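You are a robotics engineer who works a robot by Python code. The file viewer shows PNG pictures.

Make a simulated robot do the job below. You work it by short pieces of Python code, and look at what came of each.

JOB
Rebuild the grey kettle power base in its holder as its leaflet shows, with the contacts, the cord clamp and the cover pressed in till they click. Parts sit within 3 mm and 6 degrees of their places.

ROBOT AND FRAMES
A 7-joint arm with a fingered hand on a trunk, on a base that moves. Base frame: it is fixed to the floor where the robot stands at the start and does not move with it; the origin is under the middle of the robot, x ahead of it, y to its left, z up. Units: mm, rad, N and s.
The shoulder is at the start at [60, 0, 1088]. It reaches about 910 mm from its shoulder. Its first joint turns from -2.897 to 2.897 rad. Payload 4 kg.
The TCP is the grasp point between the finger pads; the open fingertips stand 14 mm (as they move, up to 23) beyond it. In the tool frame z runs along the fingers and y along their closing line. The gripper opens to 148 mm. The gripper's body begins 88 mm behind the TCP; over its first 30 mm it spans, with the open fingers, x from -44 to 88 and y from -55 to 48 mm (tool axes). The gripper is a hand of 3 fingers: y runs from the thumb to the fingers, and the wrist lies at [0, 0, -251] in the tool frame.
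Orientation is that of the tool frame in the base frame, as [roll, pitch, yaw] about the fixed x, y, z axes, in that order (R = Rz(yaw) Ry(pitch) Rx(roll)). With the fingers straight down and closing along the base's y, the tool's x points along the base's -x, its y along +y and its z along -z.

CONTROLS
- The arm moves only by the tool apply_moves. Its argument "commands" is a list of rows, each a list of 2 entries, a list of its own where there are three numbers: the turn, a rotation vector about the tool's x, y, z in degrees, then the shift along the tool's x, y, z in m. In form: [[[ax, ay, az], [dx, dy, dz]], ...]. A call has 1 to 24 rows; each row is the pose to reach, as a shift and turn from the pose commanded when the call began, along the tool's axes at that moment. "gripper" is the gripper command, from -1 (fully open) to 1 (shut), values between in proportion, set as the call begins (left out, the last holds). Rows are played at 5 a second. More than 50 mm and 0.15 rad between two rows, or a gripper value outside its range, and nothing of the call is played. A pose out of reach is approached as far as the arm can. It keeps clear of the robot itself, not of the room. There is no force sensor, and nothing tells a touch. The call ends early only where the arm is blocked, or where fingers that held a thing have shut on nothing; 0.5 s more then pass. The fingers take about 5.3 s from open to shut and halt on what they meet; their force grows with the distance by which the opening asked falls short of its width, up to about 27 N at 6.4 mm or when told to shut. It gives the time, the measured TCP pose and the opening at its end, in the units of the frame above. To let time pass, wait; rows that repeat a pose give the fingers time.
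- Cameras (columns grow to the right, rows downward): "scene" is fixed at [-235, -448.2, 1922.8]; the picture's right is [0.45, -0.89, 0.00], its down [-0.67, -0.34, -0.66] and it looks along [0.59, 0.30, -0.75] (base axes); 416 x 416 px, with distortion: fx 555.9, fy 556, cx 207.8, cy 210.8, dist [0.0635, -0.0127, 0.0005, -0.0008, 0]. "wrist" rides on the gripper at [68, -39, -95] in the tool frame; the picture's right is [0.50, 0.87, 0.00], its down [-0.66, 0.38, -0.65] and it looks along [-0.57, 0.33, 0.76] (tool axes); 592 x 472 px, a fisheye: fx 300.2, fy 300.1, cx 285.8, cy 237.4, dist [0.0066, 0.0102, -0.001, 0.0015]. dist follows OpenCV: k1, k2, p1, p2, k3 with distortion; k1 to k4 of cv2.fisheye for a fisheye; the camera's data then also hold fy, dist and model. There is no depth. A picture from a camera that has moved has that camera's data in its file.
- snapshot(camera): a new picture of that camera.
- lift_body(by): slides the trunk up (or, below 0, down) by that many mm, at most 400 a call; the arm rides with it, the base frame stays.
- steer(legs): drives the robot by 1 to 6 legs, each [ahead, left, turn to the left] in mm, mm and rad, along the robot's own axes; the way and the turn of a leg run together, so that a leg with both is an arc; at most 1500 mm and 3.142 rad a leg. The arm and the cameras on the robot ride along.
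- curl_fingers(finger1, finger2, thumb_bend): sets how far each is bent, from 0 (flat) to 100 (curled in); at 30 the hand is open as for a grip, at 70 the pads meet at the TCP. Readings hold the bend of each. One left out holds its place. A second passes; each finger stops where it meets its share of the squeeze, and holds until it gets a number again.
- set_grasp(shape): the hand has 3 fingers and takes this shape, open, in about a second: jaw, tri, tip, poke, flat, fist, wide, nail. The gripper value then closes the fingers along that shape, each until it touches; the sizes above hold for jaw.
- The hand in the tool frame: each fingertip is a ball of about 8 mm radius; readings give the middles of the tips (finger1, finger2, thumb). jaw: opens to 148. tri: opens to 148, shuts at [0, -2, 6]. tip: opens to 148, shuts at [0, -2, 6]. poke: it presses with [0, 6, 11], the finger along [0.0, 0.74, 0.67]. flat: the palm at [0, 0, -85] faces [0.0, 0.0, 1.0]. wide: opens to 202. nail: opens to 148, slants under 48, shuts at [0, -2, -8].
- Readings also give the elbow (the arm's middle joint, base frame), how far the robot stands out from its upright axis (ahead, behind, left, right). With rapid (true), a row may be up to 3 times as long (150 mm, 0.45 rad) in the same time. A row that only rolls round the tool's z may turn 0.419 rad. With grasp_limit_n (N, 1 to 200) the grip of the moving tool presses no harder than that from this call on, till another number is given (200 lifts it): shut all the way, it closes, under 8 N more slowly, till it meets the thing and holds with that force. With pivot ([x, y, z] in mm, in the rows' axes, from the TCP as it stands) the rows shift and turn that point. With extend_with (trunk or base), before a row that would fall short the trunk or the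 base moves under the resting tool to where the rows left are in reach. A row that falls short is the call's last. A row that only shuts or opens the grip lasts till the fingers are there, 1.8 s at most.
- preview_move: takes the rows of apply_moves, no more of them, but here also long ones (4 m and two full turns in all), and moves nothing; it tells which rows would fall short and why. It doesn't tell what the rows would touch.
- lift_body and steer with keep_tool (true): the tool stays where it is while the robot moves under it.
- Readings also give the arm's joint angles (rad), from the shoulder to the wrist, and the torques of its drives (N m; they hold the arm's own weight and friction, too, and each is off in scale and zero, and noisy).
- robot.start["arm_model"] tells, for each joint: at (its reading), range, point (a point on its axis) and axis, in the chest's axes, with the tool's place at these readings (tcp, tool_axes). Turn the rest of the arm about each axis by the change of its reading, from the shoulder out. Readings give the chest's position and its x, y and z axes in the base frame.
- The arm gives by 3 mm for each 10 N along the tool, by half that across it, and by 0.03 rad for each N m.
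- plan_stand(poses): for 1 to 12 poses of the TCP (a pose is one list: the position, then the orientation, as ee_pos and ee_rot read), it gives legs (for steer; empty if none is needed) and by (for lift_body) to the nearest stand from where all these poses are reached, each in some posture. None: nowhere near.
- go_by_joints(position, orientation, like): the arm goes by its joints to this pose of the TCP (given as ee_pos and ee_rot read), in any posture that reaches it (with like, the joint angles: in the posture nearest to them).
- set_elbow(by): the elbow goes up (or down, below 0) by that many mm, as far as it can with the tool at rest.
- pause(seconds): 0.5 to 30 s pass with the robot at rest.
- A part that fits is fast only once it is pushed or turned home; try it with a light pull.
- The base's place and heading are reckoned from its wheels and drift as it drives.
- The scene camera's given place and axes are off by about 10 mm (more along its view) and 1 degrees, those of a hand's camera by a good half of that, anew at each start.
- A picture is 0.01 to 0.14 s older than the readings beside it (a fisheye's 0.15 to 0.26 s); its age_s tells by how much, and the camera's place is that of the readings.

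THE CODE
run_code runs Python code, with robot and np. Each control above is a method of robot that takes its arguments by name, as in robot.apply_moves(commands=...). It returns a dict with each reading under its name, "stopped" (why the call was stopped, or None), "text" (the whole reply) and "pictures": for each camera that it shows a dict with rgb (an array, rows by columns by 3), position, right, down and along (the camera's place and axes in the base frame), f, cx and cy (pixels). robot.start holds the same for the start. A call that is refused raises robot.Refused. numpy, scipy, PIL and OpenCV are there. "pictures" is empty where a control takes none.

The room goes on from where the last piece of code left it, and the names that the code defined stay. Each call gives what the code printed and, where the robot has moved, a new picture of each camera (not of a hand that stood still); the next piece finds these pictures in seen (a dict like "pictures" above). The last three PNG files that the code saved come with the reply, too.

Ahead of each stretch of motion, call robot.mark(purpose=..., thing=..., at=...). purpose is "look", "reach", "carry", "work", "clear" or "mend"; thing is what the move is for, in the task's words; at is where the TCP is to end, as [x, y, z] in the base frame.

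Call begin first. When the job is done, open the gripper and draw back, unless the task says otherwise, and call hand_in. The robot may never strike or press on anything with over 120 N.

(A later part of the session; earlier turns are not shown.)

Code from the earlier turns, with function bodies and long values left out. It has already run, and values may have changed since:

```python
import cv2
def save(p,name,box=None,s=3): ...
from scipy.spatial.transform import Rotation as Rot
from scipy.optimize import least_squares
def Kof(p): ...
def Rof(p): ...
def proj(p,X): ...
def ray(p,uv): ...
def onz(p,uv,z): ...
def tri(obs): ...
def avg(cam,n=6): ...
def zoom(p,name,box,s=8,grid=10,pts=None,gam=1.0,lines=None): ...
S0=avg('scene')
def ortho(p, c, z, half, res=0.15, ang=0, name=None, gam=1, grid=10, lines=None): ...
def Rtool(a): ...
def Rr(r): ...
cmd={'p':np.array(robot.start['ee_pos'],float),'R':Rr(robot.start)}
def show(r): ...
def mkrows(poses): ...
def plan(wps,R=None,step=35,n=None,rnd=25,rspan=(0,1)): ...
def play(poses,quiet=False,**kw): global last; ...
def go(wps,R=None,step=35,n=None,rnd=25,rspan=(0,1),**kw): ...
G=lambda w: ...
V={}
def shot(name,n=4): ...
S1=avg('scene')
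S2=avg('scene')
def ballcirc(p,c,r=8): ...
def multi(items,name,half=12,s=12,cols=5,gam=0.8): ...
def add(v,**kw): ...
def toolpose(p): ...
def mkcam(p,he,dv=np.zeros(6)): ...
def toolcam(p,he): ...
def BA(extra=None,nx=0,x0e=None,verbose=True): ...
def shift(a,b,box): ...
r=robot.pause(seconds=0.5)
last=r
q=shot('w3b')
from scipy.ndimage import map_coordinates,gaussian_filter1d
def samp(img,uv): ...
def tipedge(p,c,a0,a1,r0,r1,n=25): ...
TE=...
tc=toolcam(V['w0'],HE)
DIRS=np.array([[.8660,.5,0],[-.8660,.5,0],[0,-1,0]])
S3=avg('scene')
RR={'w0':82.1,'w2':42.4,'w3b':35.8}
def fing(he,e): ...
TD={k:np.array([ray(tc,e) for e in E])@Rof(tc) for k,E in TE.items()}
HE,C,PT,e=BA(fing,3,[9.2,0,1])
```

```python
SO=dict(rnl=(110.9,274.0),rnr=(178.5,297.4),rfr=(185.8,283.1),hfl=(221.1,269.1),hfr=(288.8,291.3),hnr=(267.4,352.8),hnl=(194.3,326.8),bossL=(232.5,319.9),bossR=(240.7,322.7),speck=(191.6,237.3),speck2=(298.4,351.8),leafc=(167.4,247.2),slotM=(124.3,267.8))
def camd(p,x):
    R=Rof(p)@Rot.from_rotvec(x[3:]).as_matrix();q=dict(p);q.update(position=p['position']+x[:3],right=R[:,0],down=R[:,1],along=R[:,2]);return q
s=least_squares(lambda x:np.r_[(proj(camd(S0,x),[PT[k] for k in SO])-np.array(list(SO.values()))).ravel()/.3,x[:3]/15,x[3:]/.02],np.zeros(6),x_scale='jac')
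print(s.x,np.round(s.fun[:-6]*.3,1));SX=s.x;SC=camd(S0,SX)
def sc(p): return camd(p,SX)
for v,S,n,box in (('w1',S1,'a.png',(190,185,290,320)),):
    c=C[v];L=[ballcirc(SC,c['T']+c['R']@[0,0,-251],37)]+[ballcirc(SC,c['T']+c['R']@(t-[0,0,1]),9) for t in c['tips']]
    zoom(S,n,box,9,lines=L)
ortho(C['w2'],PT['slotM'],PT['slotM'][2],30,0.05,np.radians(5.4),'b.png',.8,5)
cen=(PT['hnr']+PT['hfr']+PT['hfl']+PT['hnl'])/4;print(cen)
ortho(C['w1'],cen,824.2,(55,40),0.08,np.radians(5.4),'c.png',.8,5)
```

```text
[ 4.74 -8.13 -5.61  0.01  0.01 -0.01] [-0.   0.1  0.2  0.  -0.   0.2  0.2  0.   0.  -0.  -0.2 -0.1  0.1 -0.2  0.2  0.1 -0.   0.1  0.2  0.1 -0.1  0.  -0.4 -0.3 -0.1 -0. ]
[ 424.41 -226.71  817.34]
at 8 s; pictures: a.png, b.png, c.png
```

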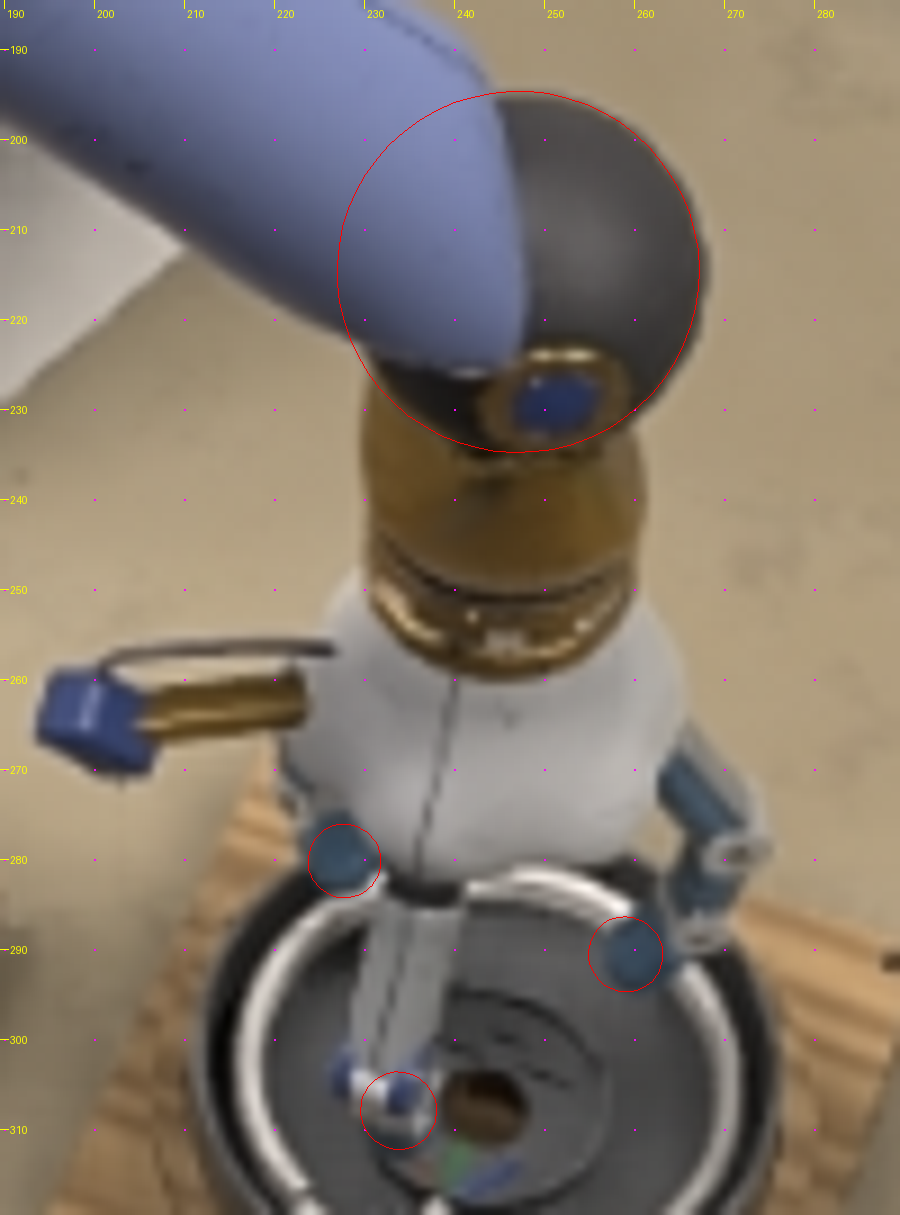

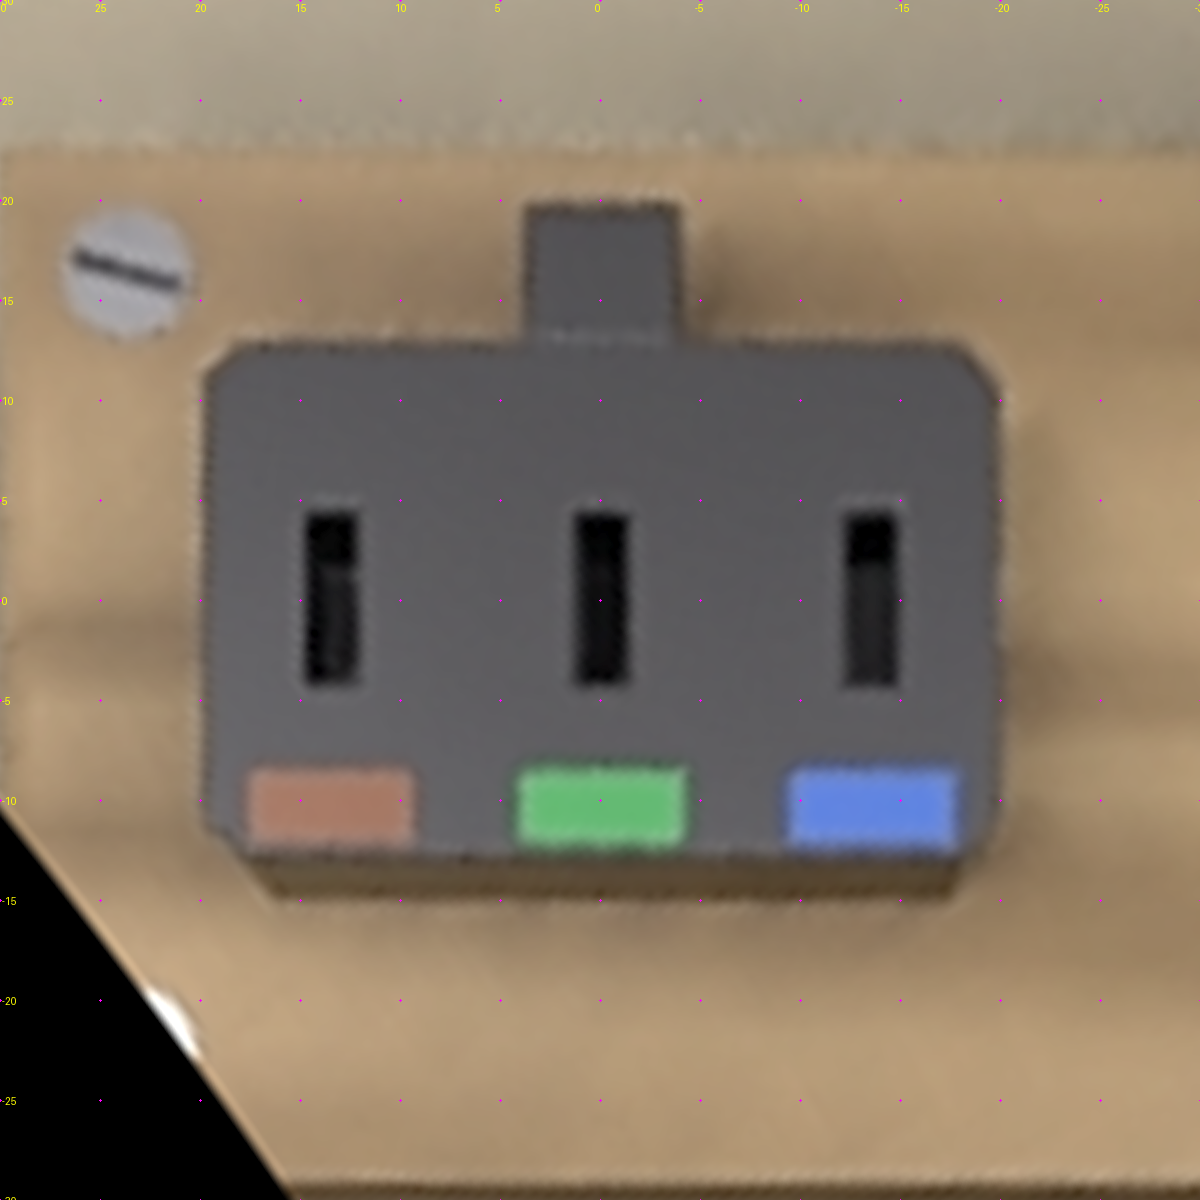

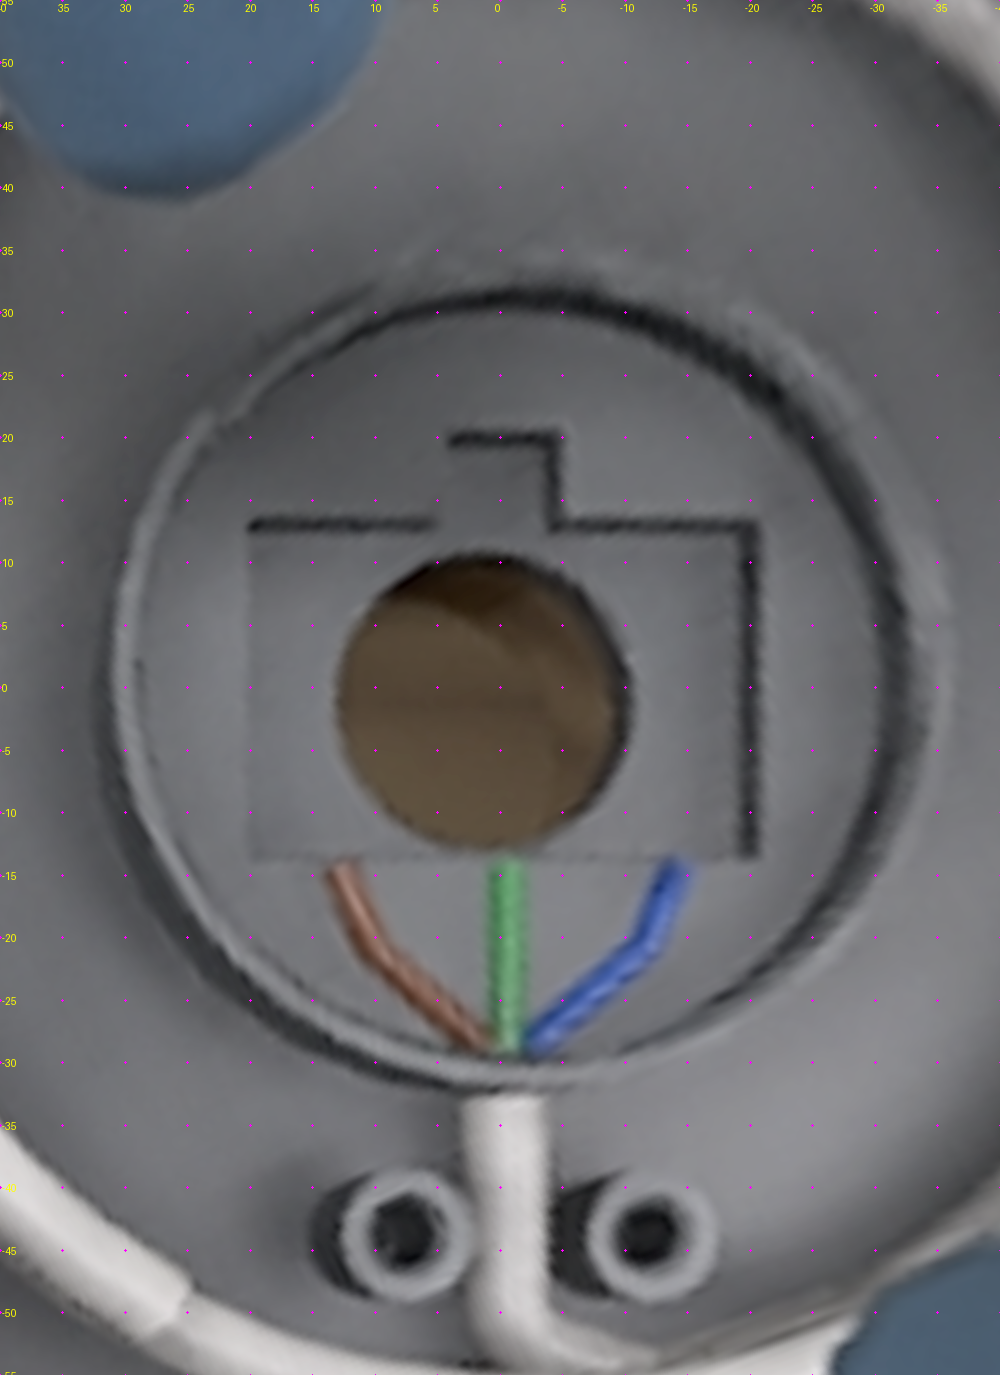

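```python
YAW=np.radians(5.4)
def Rz(a): return Rot.from_rotvec([0,0,a]).as_matrix()
def poly(P,z=0,closed=True):
    P=[np.array([*q,z][:3],float) for q in P];return [(P[i],P[(i+1)%len(P)]) for i in range(len(P)-(0 if closed else 1))]
def rect(cx,cy,hx,hy,z=0): return poly([(cx+hx,cy+hy),(cx+hx,cy-hy),(cx-hx,cy-hy),(cx-hx,cy+hy)],z)
def circ(cx,cy,r,z,a0=0,a1=360,n=None):
    n=n or max(8,int(r*np.radians(a1-a0)/2));t=np.radians(np.linspace(a0,a1,n+1));return poly(np.c_[cx+r*np.cos(t),cy+r*np.sin(t)],z,False)
OUTL=[(13,18),(13,4),(20,4),(20,-4),(13,-4),(13,-18),(11,-20),(-11,-20),(-13,-18),(-13,18),(-11,20),(11,20)]
M_SL=sum([rect(0,c,4.4,1.4) for c in (-13.5,0,13.5)],[]);M_MK=sum([rect(-10.45,c,2,4.05,.05) for c in (-13.5,0,13.5)],[])
M_CONN=poly(OUTL)+M_SL+M_MK+poly([(-11,20),(11,20)],-12,False)
def sample(segs,d=1.0):
    Pn=[];Tn=[]
    for a,b in segs:
        L=np.linalg.norm(b-a);n=max(1,int((L-1.2)/d));m=min(.8/L,.5)
        for t in (np.linspace(m,1-m,n) if n>1 else [.5]): Pn.append(a+(b-a)*t);Tn.append((b-a)/L)
    return np.array(Pn),np.array(Tn)
def edges(cam,X,T,w,thr=3):
    uv=proj(cam,X);t=proj(cam,X+.1*T)-uv;t/=np.linalg.norm(t,axis=1)[:,None];n=np.c_[-t[:,1],t[:,0]]
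    s=np.arange(-w-1,w+1.01,.1);S=0
    for k in (-.7,0,.7):
        q=uv[:,None]+s[None,:,None]*n[:,None]+k*t[:,None];S=S+samp(cam['rgb'],q.reshape(-1,2)).reshape(len(uv),len(s),3)/3
    g=np.linalg.norm(gaussian_filter1d(S,5,axis=1,order=1,mode='nearest'),axis=2)*10
    gi=g[:,10:-10];j=np.argmax(gi,1);ok=(j>0)&(j<gi.shape[1]-1)&(gi.max(1)>thr)
    return uv+s[10:-10][j][:,None]*n,n,ok
def fit(cam,segs,t0,R0,sig=(5,5,5,.004,.004,.1),ws=(4,2.5,1.5,1.2),mask=None,d=1.0,thr=3,quiet=False):
    Pn,Tn=sample(segs,d);x=np.zeros(6);t0=np.array(t0,float)
    pose=lambda x:(t0+R0@x[:3],R0@Rot.from_rotvec(x[3:]).as_matrix())
    for w in ws:
        t,R=pose(x);e,n,ok=edges(cam,t+Pn@R.T,Tn@R.T,w,thr)
        if mask is not None: ok&=~mask[np.clip(e[:,1].round().astype(int),0,471),np.clip(e[:,0].round().astype(int),0,591)]
        def f(x):
            t,R=pose(x);return np.r_[((proj(cam,t+Pn[ok]@R.T)-e[ok])*n[ok]).sum(1)/.4,x/np.array(sig)]
        def rho(z):
            o=np.array([np.log1p(z),1/(1+z),-1/(1+z)**2]);o[0,-6:]=z[-6:];o[1,-6:]=1;o[2,-6:]=0;return o
        s=least_squares(f,x,loss=rho,f_scale=max(1,w/1.2),x_scale=[1,1,1,.02,.02,.02]);x=s.x
    if not quiet: print('  fit n',ok.sum(),'/',len(ok),'med px %.2f'%(np.median(np.abs(s.fun[:-6]))*.4),'d',x[:3],np.degrees(x[3:]))
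    return pose(x)
def draw(cam,items,name,box,s=8,gam=.8):
    L=[]
    for segs,t,R in items:
        for a,b in segs: L.append(proj(cam,t+np.linspace(a,b,5)@R.T))
    zoom(cam,name,box,s,gam=gam,lines=L)
yawof=lambda R:np.degrees(np.arctan2(R[1,0],R[0,0]))
def look(name,n=4):
    C[name]=mkcam(shot(name,n),HE);return C[name]
def intool(c,t,R):
    Q=c['R'].T@R;return c['R'].T@(t-c['T']),np.degrees(Rot.from_matrix(Rtool(0)@Q).as_rotvec())
c=mkcam(V['w3b'],HE)
t,R=fit(c,M_CONN,PT['slotM'],Rz(YAW));print(t,yawof(R),intool(c,t,R),c['T']-c['cp'])
draw(c,[(M_CONN,t,R)],'a.png',(200,120,330,245))
```

```text
fit n 228 / 234 med px 0.22 d [ 0.44 -1.22 -0.69] [-0.46  0.05  0.11]
[387.04  66.86 834.69] 5.506137931952804 (array([ -5.98, -11.  ,  34.98]), array([-0.5 ,  0.01, -0.15])) [ 0.42  0.87 -0.34]
at 8 s; pictures: a.png
```

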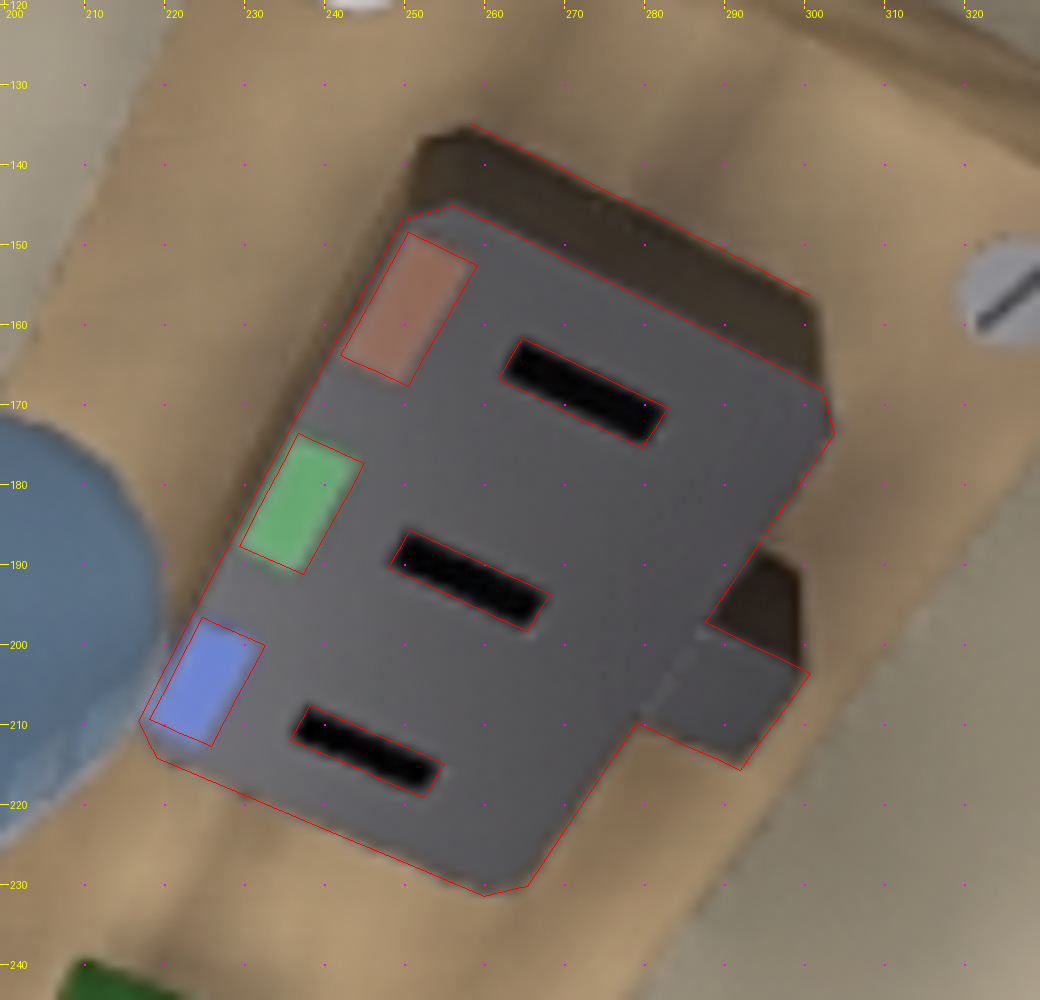

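```python
def curl(a=None,b=None,c=None):
    global last
    kw={k:float(v) for k,v in (('finger1',a),('finger2',b),('thumb_bend',c)) if v is not None}
    last=robot.curl_fingers(**kw);show(last);return last
tgt=cmd['p']+cmd['R']@np.array([-6.0,1.7,31.0])
robot.mark(purpose='reach',thing='black connector block',at=tgt.tolist())
curl(60.5,60.5,53.5)
r=go([tgt+[0,0,18],tgt],Rtool(np.radians(5.6)),rnd=8,step=10,grasp_limit_n=12)
c=look('w4');t,R=fit(c,M_CONN,t,Rz(YAW));print(t,yawof(R),intool(c,t,R),c['T']-c['cp'])
draw(c,[(M_CONN,t,R)],'a.png',(160,140,380,320),6)
```

```text
t 8.6 stopped None pos [398.1, 73.4, 868.9] cmd [397.  73. 870.] yaw 5.68 z [   -1.     1. -1000.] grip 42.4 bend [60.0, 60.0, 53.0] 
 tips [[22.4, 13.1, 5.4], [-23.1, 13.3, 6.4], [0.0, -40.3, 5.8]] tq [-0.27, -11.06, -1.71, -3.8, -0.01, -0.06, 0.04] q [-0.73, 0.447, -0.585, 2.264, 0.475, 0.55, -0.323]
t 9.9 stopped None pos [400.4, 67.1, 839.2] cmd [399.3  67.2 839. ] yaw 5.63 z [    1.     0. -1000.] grip 42.3 bend [60.0, 60.0, 53.0] 
 tips [[22.4, 13.1, 5.4], [-23.1, 13.3, 6.4], [0.0, -40.3, 5.8]] tq [-0.22, -11.32, -1.77, -2.56, 0.0, -0.01, -0.01] q [-0.658, 0.532, -0.524, 2.262, 0.583, 0.478, -0.433]
  fit n 218 / 234 med px 0.22 d [ 0.38 -1.11 -4.63] [-0.66  0.19 -0.3 ]
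[387.52  65.79 830.06] 5.099848084472145 (array([ -0.51, -12.47,   8.89]), array([-0.68,  0.15, -0.54])) [ 0.59  0.32 -0.06]
at 10 s; pictures: scene, wrist, a.png
```

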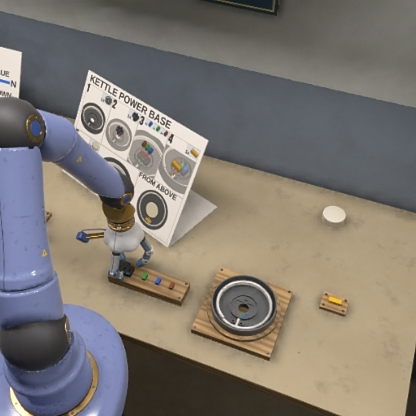

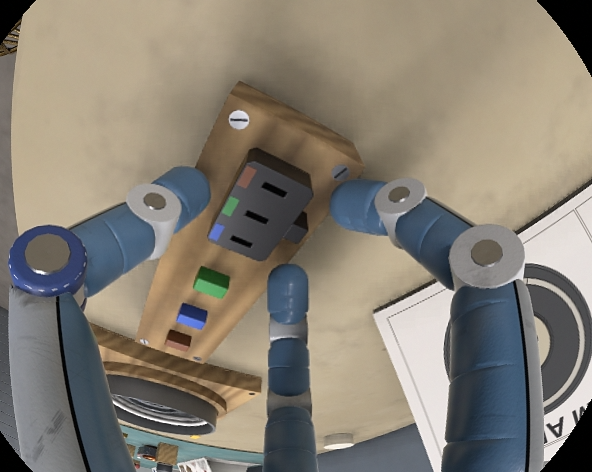

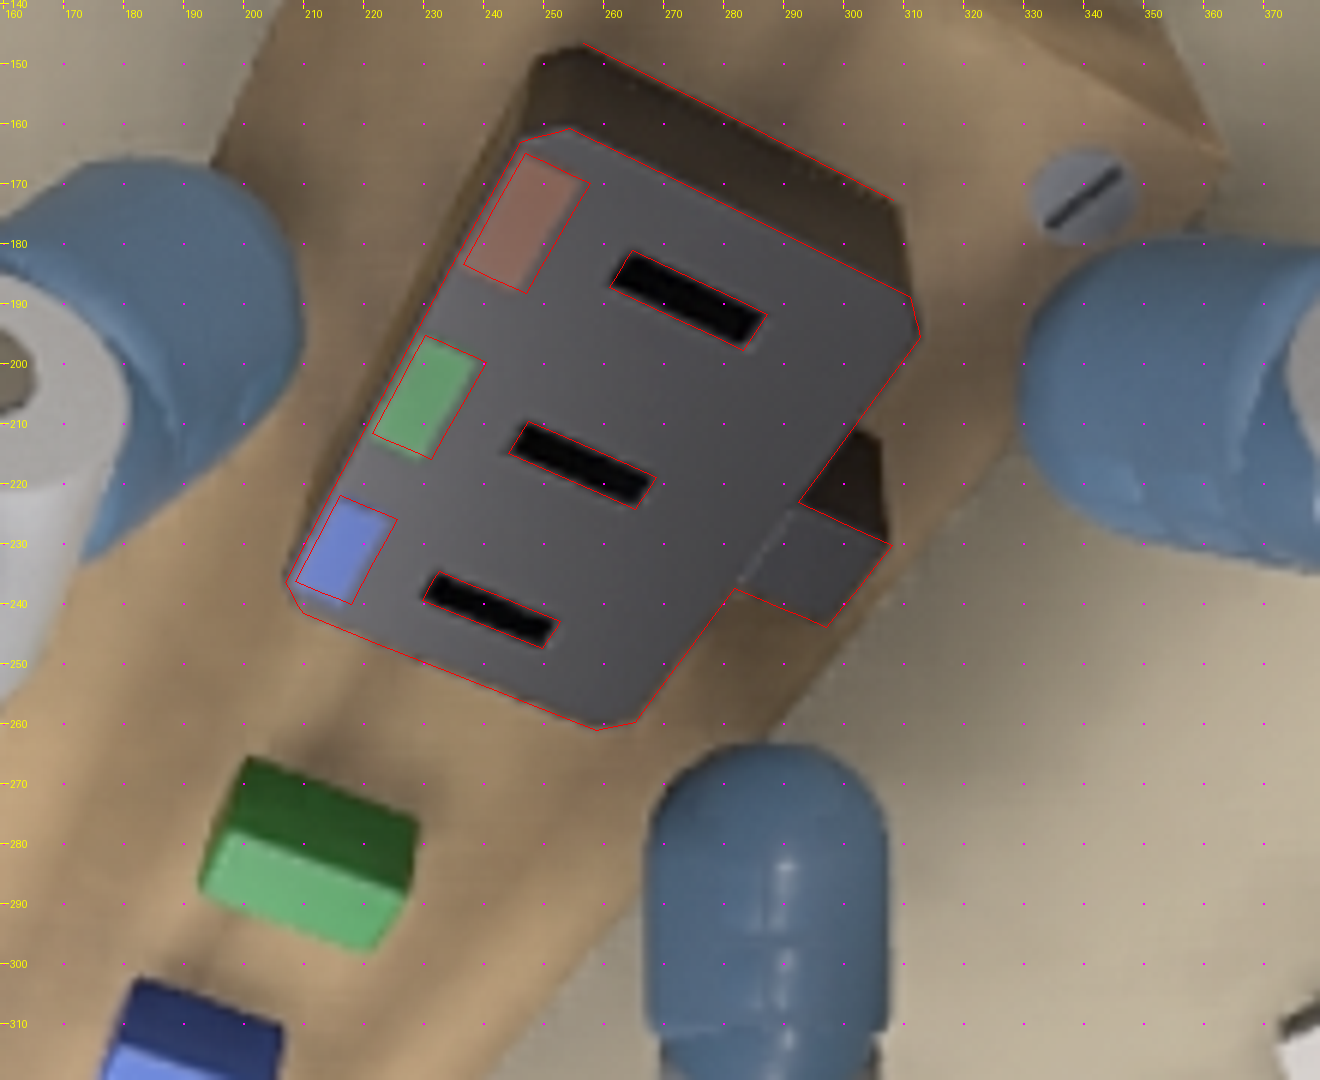

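```python
import time
time.sleep(0.5)
c=look('w4b',2);t,R=fit(c,M_CONN,t,Rz(YAW));print(t,yawof(R),intool(c,t,R),c['T']-c['cp'],c['age_s'])
if t[2]<833:
    last=robot.pause(seconds=0.5);show(last)
    c=look('w4b',2);t,R=fit(c,M_CONN,t+[0,0,2],Rz(YAW));print(t,yawof(R),intool(c,t,R),c['T']-c['cp'],c['age_s'])
```

```text
fit n 220 / 234 med px 0.22 d [-0.    0.    0.01] [-0.64  0.19 -0.3 ]
[387.52  65.79 830.07] 5.09995478859705 (array([ -0.51, -12.47,   8.88]), array([-0.66,  0.15, -0.54])) [ 0.59  0.32 -0.06] 0.201
t 10.4 stopped None pos [400.2, 67.1, 839.3] cmd [399.3  67.2 839. ] yaw 5.63 z [    3.     0. -1000.] grip 42.6 bend [60.0, 60.0, 53.0] 
 tips [[22.4, 13.1, 5.4], [-23.1, 13.3, 6.4], [0.0, -40.3, 5.8]] tq [-0.69, -10.9, -1.95, -2.64, -0.07, -0.01, 0.07] q [-0.658, 0.531, -0.524, 2.264, 0.585, 0.476, -0.435]
  fit n 221 / 234 med px 0.28 d [-0.68  0.24  1.96] [-0.64  0.17 -0.09]
[386.82  65.97 834.03] 5.309416962756879 (array([ -0.24, -13.01,   5.03]), array([-0.65,  0.24, -0.34])) [0.44 0.28 0.08] 0.177
at 10 s; pictures: scene, wrist
```

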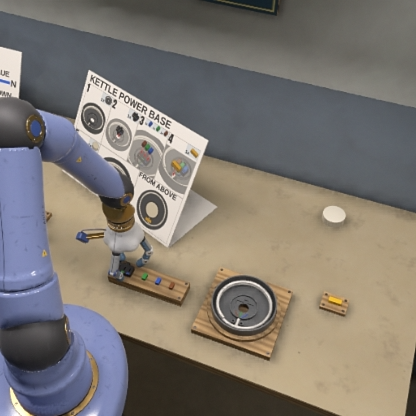

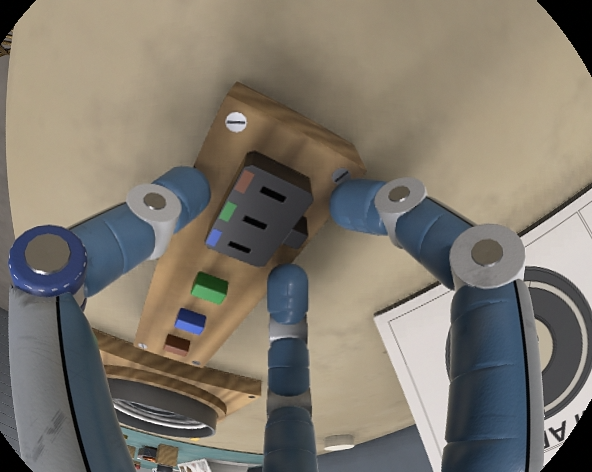

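```python
def go(wps,R=None,step=35,n=None,rnd=25,rspan=(0,1),tail=True,**kw):
    ps=plan(wps,R,step,n,rnd,rspan)
    if len(ps)==24 and tail: ps=plan(wps,R,step,23,rnd,rspan)
    if tail:
        (p0,R0)=ps[-2] if len(ps)>1 else (cmd['p'],cmd['R']);(p1,R1)=ps[-1];d=np.linalg.norm(p1-p0);k=min(.15/max(d,1e-6),.03)
        ps.insert(-1,(p1+(p0-p1)*k,R1@Rot.from_rotvec(k*Rot.from_matrix(R1.T@R0).as_rotvec()).as_matrix()))
    return play(ps,**kw)
r=go([cmd['p']+cmd['R']@np.array([-.2,-.4,1.4])],tail=False)
curl(66,66,60)
c=look('w5');t,R=fit(c,M_CONN,t,Rz(YAW),sig=(5,5,5,.05,.05,.1));print(t,yawof(R),intool(c,t,R),c['T']-c['cp'])
draw(c,[(M_CONN,t,R)],'a.png',(160,140,380,320),6)
```

```text
t 11.1 stopped None pos [400.0, 66.9, 839.0] cmd [398.92  66.96 837.6 ] yaw 5.68 z [    5.     0. -1000.] grip 42.6 bend [60.0, 60.0, 53.0] 
 tips [[22.4, 13.1, 5.4], [-21.5, 13.3, 5.6], [0.0, -40.3, 5.8]] tq [0.37, -9.25, -1.37, -1.71, -0.08, 0.05, 0.01] q [-0.654, 0.531, -0.522, 2.267, 0.586, 0.469, -0.438]
t 12.4 stopped None pos [397.7, 67.6, 840.2] cmd [398.92  66.96 837.6 ] yaw 5.57 z [    0.     2. -1000.] grip 31.5 bend [61.0, 61.0, 59.0] 
 tips [[20.4, 12.7, 7.5], [-19.8, 12.0, 7.7], [0.5, -28.8, 6.1]] tq [-0.06, -9.77, -1.22, -3.35, 0.21, -0.9, -0.01] q [-0.656, 0.527, -0.524, 2.269, 0.583, 0.476, -0.436]
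  fit n 164 / 234 med px 0.31 d [0.88 1.45 0.16] [-0.96 -1.87  3.96]
[387.55  67.5  834.19] 9.377429438132467 (array([ -0.04, -10.67,   5.4 ]), array([-1.11, -1.75,  3.81])) [-0.76  1.59  2.01]
at 13 s; pictures: scene, wrist, a.png
```

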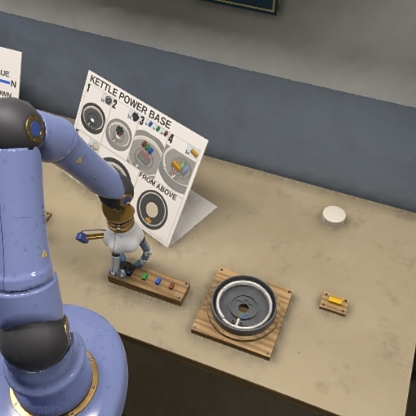

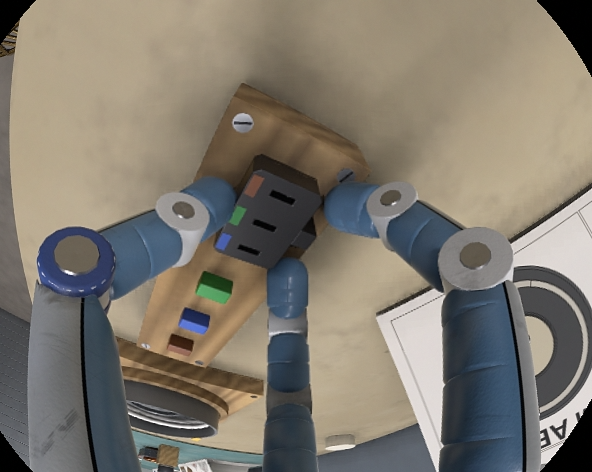

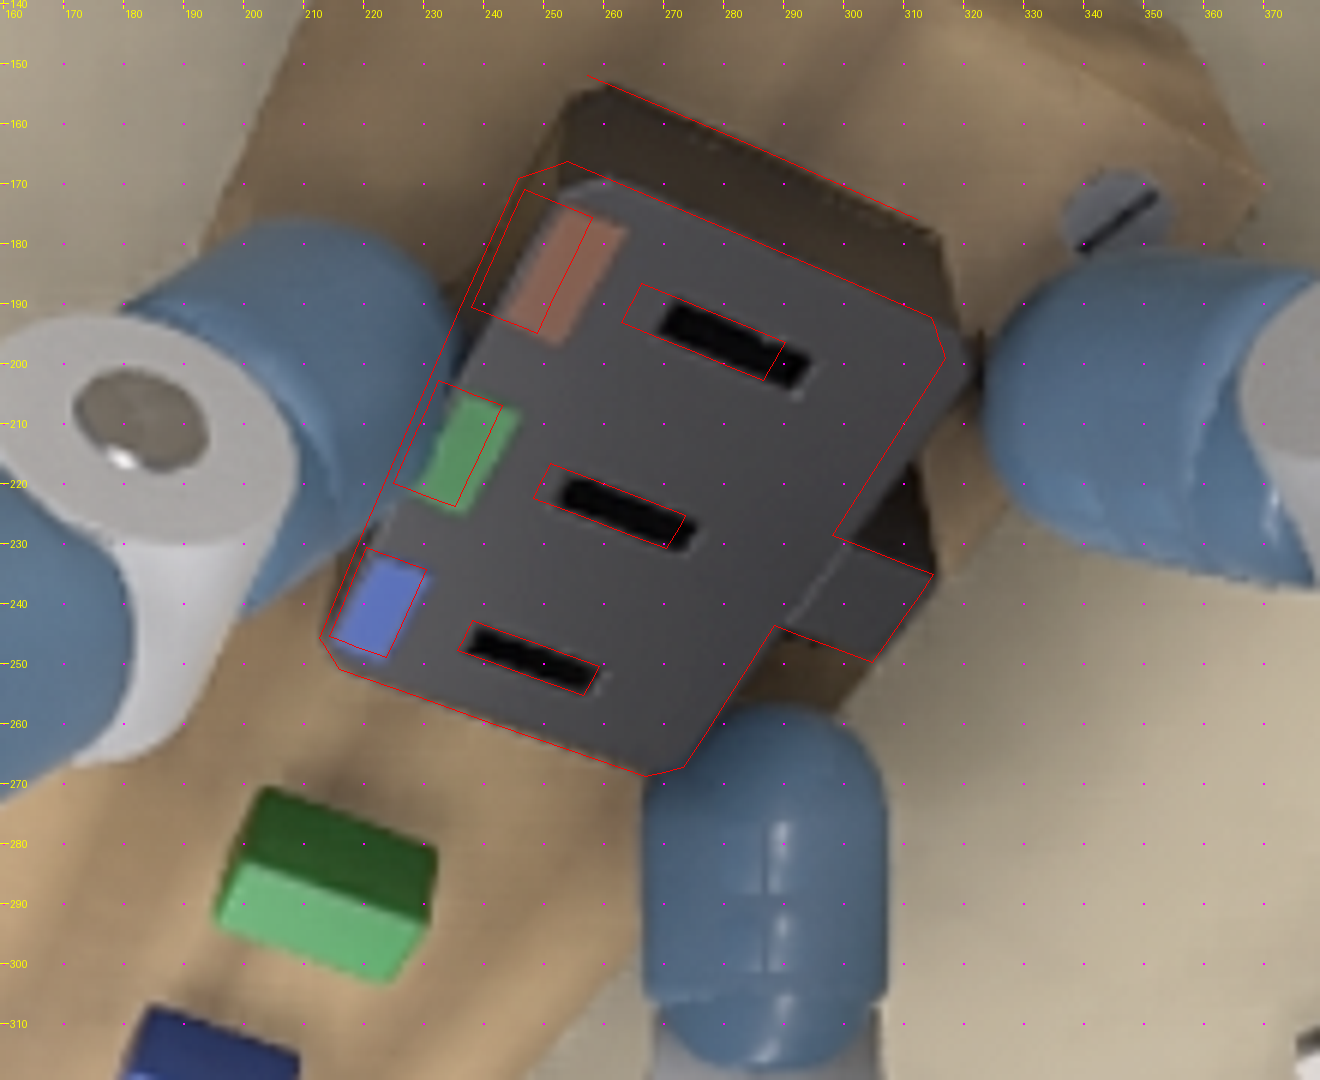

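```python
def score(cam,segs,t,R):
    Pn,Tn=sample(segs,1.0);X=t+Pn@R.T;uv=proj(cam,X);d=proj(cam,X+.1*Tn@R.T)-uv;d/=np.linalg.norm(d,axis=1)[:,None];n=np.c_[-d[:,1],d[:,0]]
    im=cam.setdefault('blur',cv2.GaussianBlur(cam['rgb'].astype(np.float32),(0,0),.8))
    g=lambda q:cv2.remap(im,q[None,:,0].astype(np.float32),q[None,:,1].astype(np.float32),cv2.INTER_LINEAR)[0]
    return np.mean(np.sqrt(np.linalg.norm(g(uv+n)-g(uv-n),axis=1)))
def find(cam,segs,t0,R0,rng=5,yaws=(0,),**kw):
    g=np.arange(-rng,rng+.01,.5)
    b=max(((score(cam,segs,np.array(t0)+[a,b,0],Rz(np.radians(y))@R0),a,b,y) for a in g for b in g for y in yaws))
    kw.setdefault('ws',(2.5,2,1.5,1.2))
    return fit(cam,segs,np.array(t0)+[b[1],b[2],0],Rz(np.radians(b[3]))@R0,**kw)
M_MK=sum([rect(-10.5,c,2,4.0,.4) for c in (-13.5,0,13.5)],[])
M_CONN=poly(OUTL)+M_SL+M_MK+poly([(-11,20),(11,20)],-12,False)
t,R=find(c,M_CONN,t,Rz(YAW),sig=(5,5,5,.05,.05,.1));print(t,yawof(R),intool(c,t,R),c['T']-c['cp'])
draw(c,[(M_CONN,t,R)],'a.png',(160,140,380,320),6)
```

```text
fit n 216 / 234 med px 0.21 d [ 0.19  0.14 -0.01] [-1.04  2.46  0.57]
[388.72  67.66 834.18] 5.9459009459876295 (array([ 0.  , -9.49,  5.41]), array([-1.18,  2.57,  0.42])) [-0.76  1.59  2.01]
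at 13 s; pictures: a.png
```

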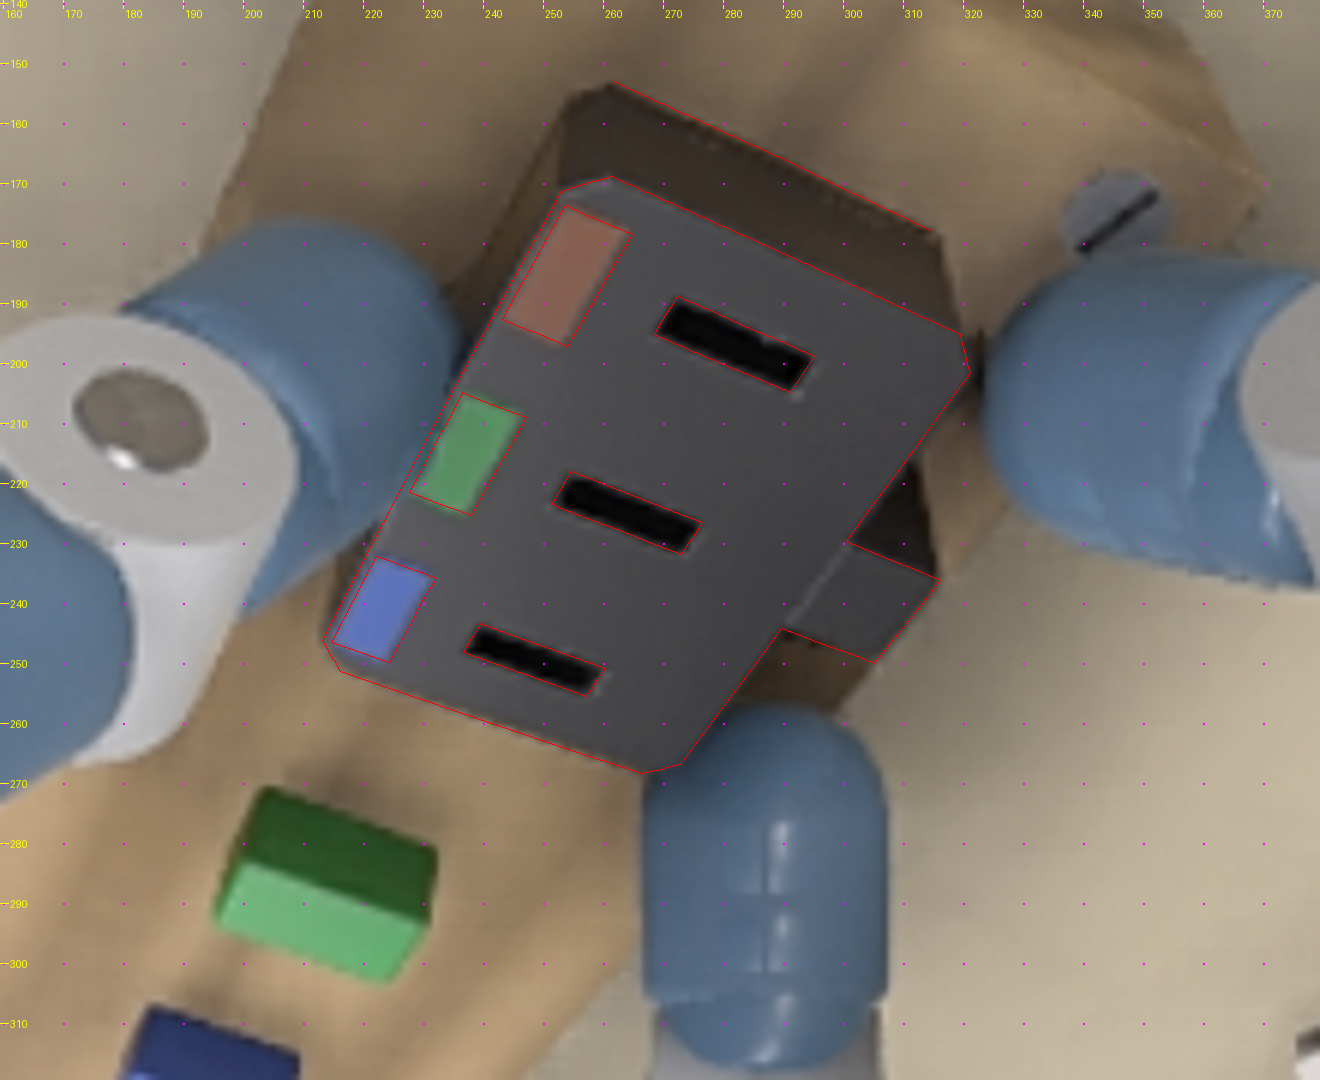

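```python
robot.mark(purpose='carry',thing='black connector block',at=[434,-226,841])
p0=cmd['p'].copy();ey=cmd['R'][:,1]
def held(c0,t,R,c1): return c1['T']+c1['R']@c0['R'].T@(t-c0['T']),c1['R']@c0['R'].T@R
c0=c
r=go([p0-2*ey+[0,0,3],p0-2*ey+[0,0,10]],rnd=1,step=4)
c=look('w6');t,R=find(c,M_CONN,*held(c0,t,R,c),sig=(5,5,5,.05,.05,.1));print(t,yawof(R),intool(c,t,R),c['T']-c['cp'])
draw(c,[(M_CONN,t,R)],'a.png',(160,120,380,320),6)
```

```text
t 14.1 stopped None pos [397.8, 67.3, 846.0] cmd [396.93  66.77 847.6 ] yaw 5.74 z [   -1.     1. -1000.] grip 27.7 bend [62.0, 61.0, 58.0] 
 tips [[18.7, 11.0, 8.5], [-20.8, 10.1, 6.8], [-0.1, -26.3, 4.5]] tq [-0.12, -12.13, -1.92, -4.4, 0.12, -0.4, 0.03] q [-0.675, 0.506, -0.543, 2.274, 0.562, 0.489, -0.417]
  fit n 203 / 234 med px 0.22 d [ 1.16 -2.36 -4.05] [-1.36  4.49  3.03]
[390.82  67.29 837.74] 9.01571372273288 (array([ 0.4 , -6.7 ,  9.46]), array([-2.49,  7.09,  3.43])) [ 0.61  0.78 -0.41]
at 14 s; pictures: scene, wrist, a.png
```

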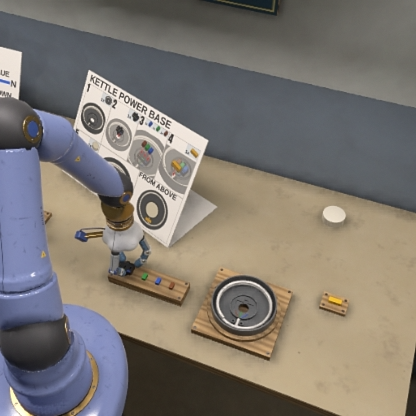

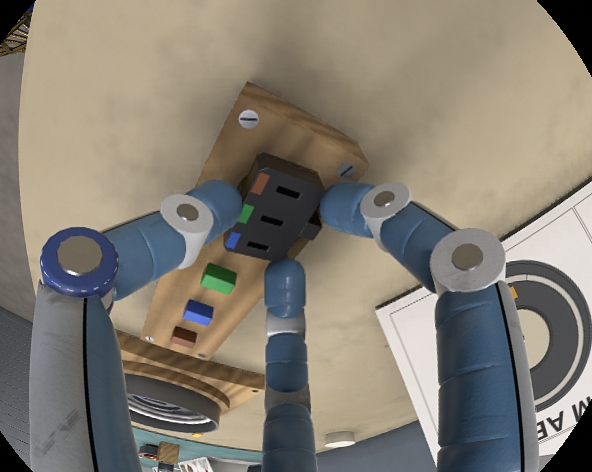

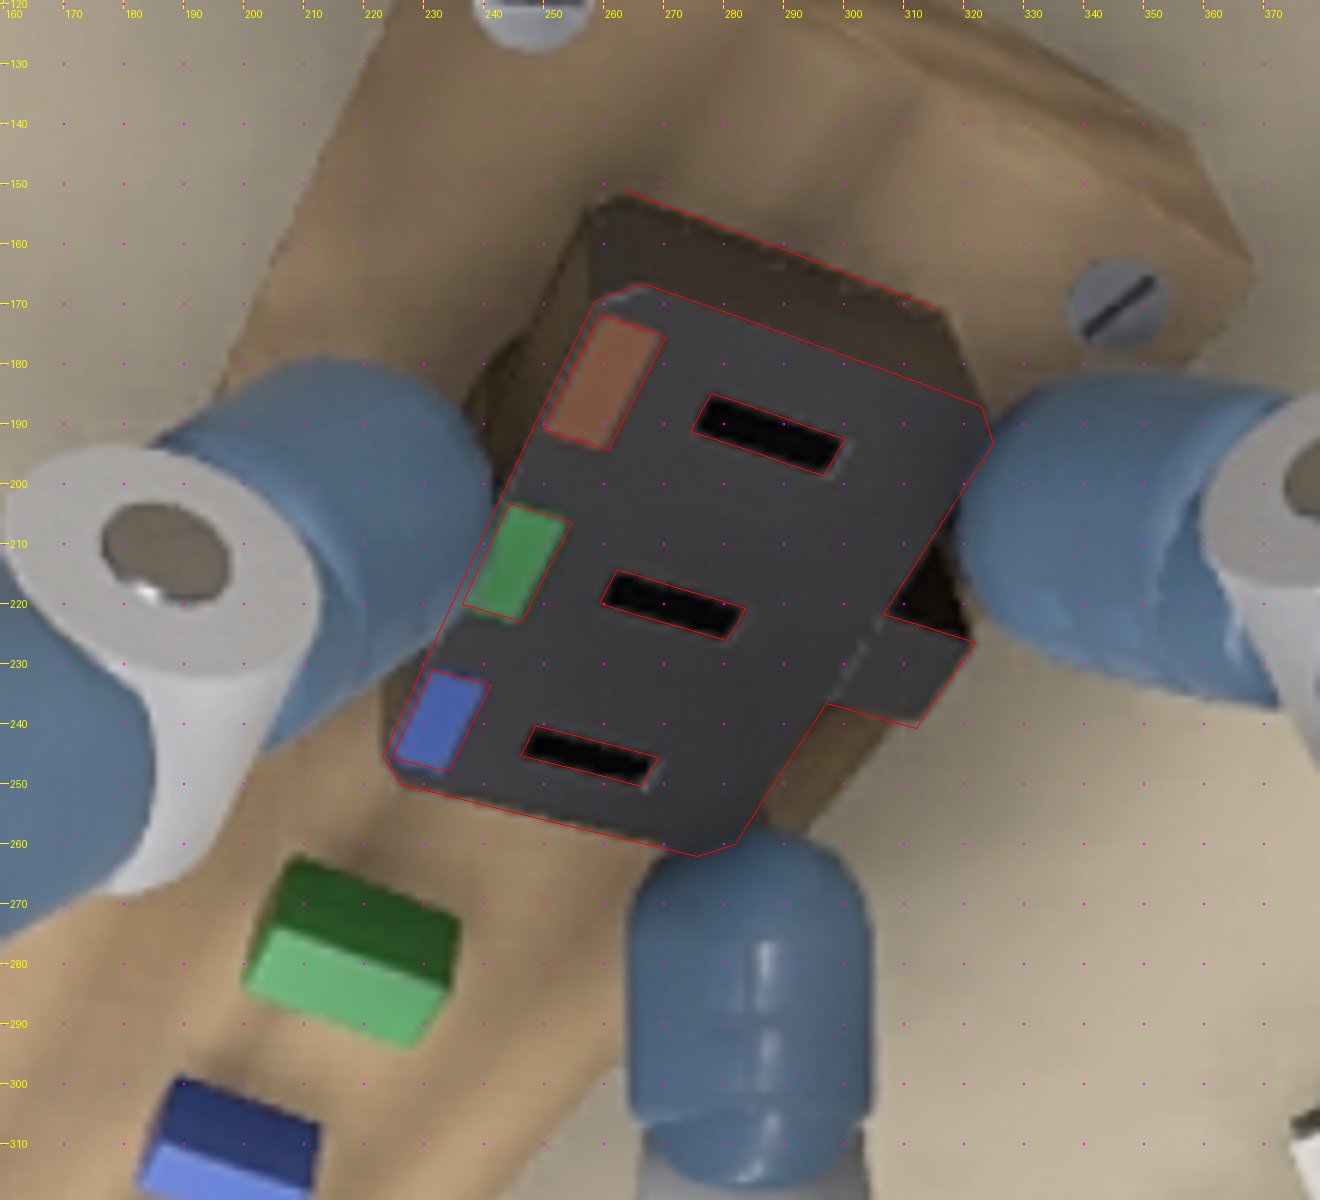

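```python
tgt=np.array([386.8,66.0,0])+6.0*ey-[.5,.3,0];tgt[2]=840.3
robot.mark(purpose='mend',thing='black connector block',at=tgt.tolist())
r=go([tgt+[0,0,3]],step=4,tail=False)
r=go([tgt],n=3,gripper=G(50))
c=look('w7');t,R=find(c,M_CONN,[386.8,66,834],Rz(YAW),yaws=(-3,0,3,6),rng=3);print(t,yawof(R),intool(c,t,R),c['T']-c['cp'])
draw(c,[(M_CONN,t,R)],'a.png',(160,120,380,320),6)
```

```text
t 15.2 stopped None pos [393.2, 66.2, 840.8] cmd [392.27  66.29 843.3 ] yaw 5.74 z [    1.     1. -1000.] grip 27.3 bend [63.0, 61.0, 59.0] 
 tips [[16.2, 11.1, 8.6], [-20.8, 10.1, 6.8], [0.2, -27.7, 4.9]] tq [-0.16, -11.23, -1.37, -2.18, -0.08, 0.3, -0.01] q [-0.665, 0.508, -0.529, 2.29, 0.574, 0.468, -0.429]
t 17.0 stopped None pos [392.8, 66.1, 839.2] cmd [392.27  66.29 840.3 ] yaw 5.74 z [   -1.     1. -1000.] grip 51.6 bend [56.0, 56.0, 56.0] 
 tips [[29.2, 16.8, 5.4], [-28.5, 17.3, 6.0], [-0.3, -32.4, 5.8]] tq [-0.36, -11.86, -1.8, -3.24, -0.03, 0.0, 0.02] q [-0.658, 0.517, -0.52, 2.288, 0.581, 0.463, -0.435]
  fit n 223 / 234 med px 0.29 d [ 0.56 -0.35 -0.64] [-0.68  0.21  1.26]
[386.92  66.26 833.36] 12.65846717808539 (array([-0.23, -6.42,  5.5 ]), array([-0.73,  0.13,  6.96])) [ 1.02  0.84 -1.44]
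at 17 s; pictures: scene, wrist, a.png
```

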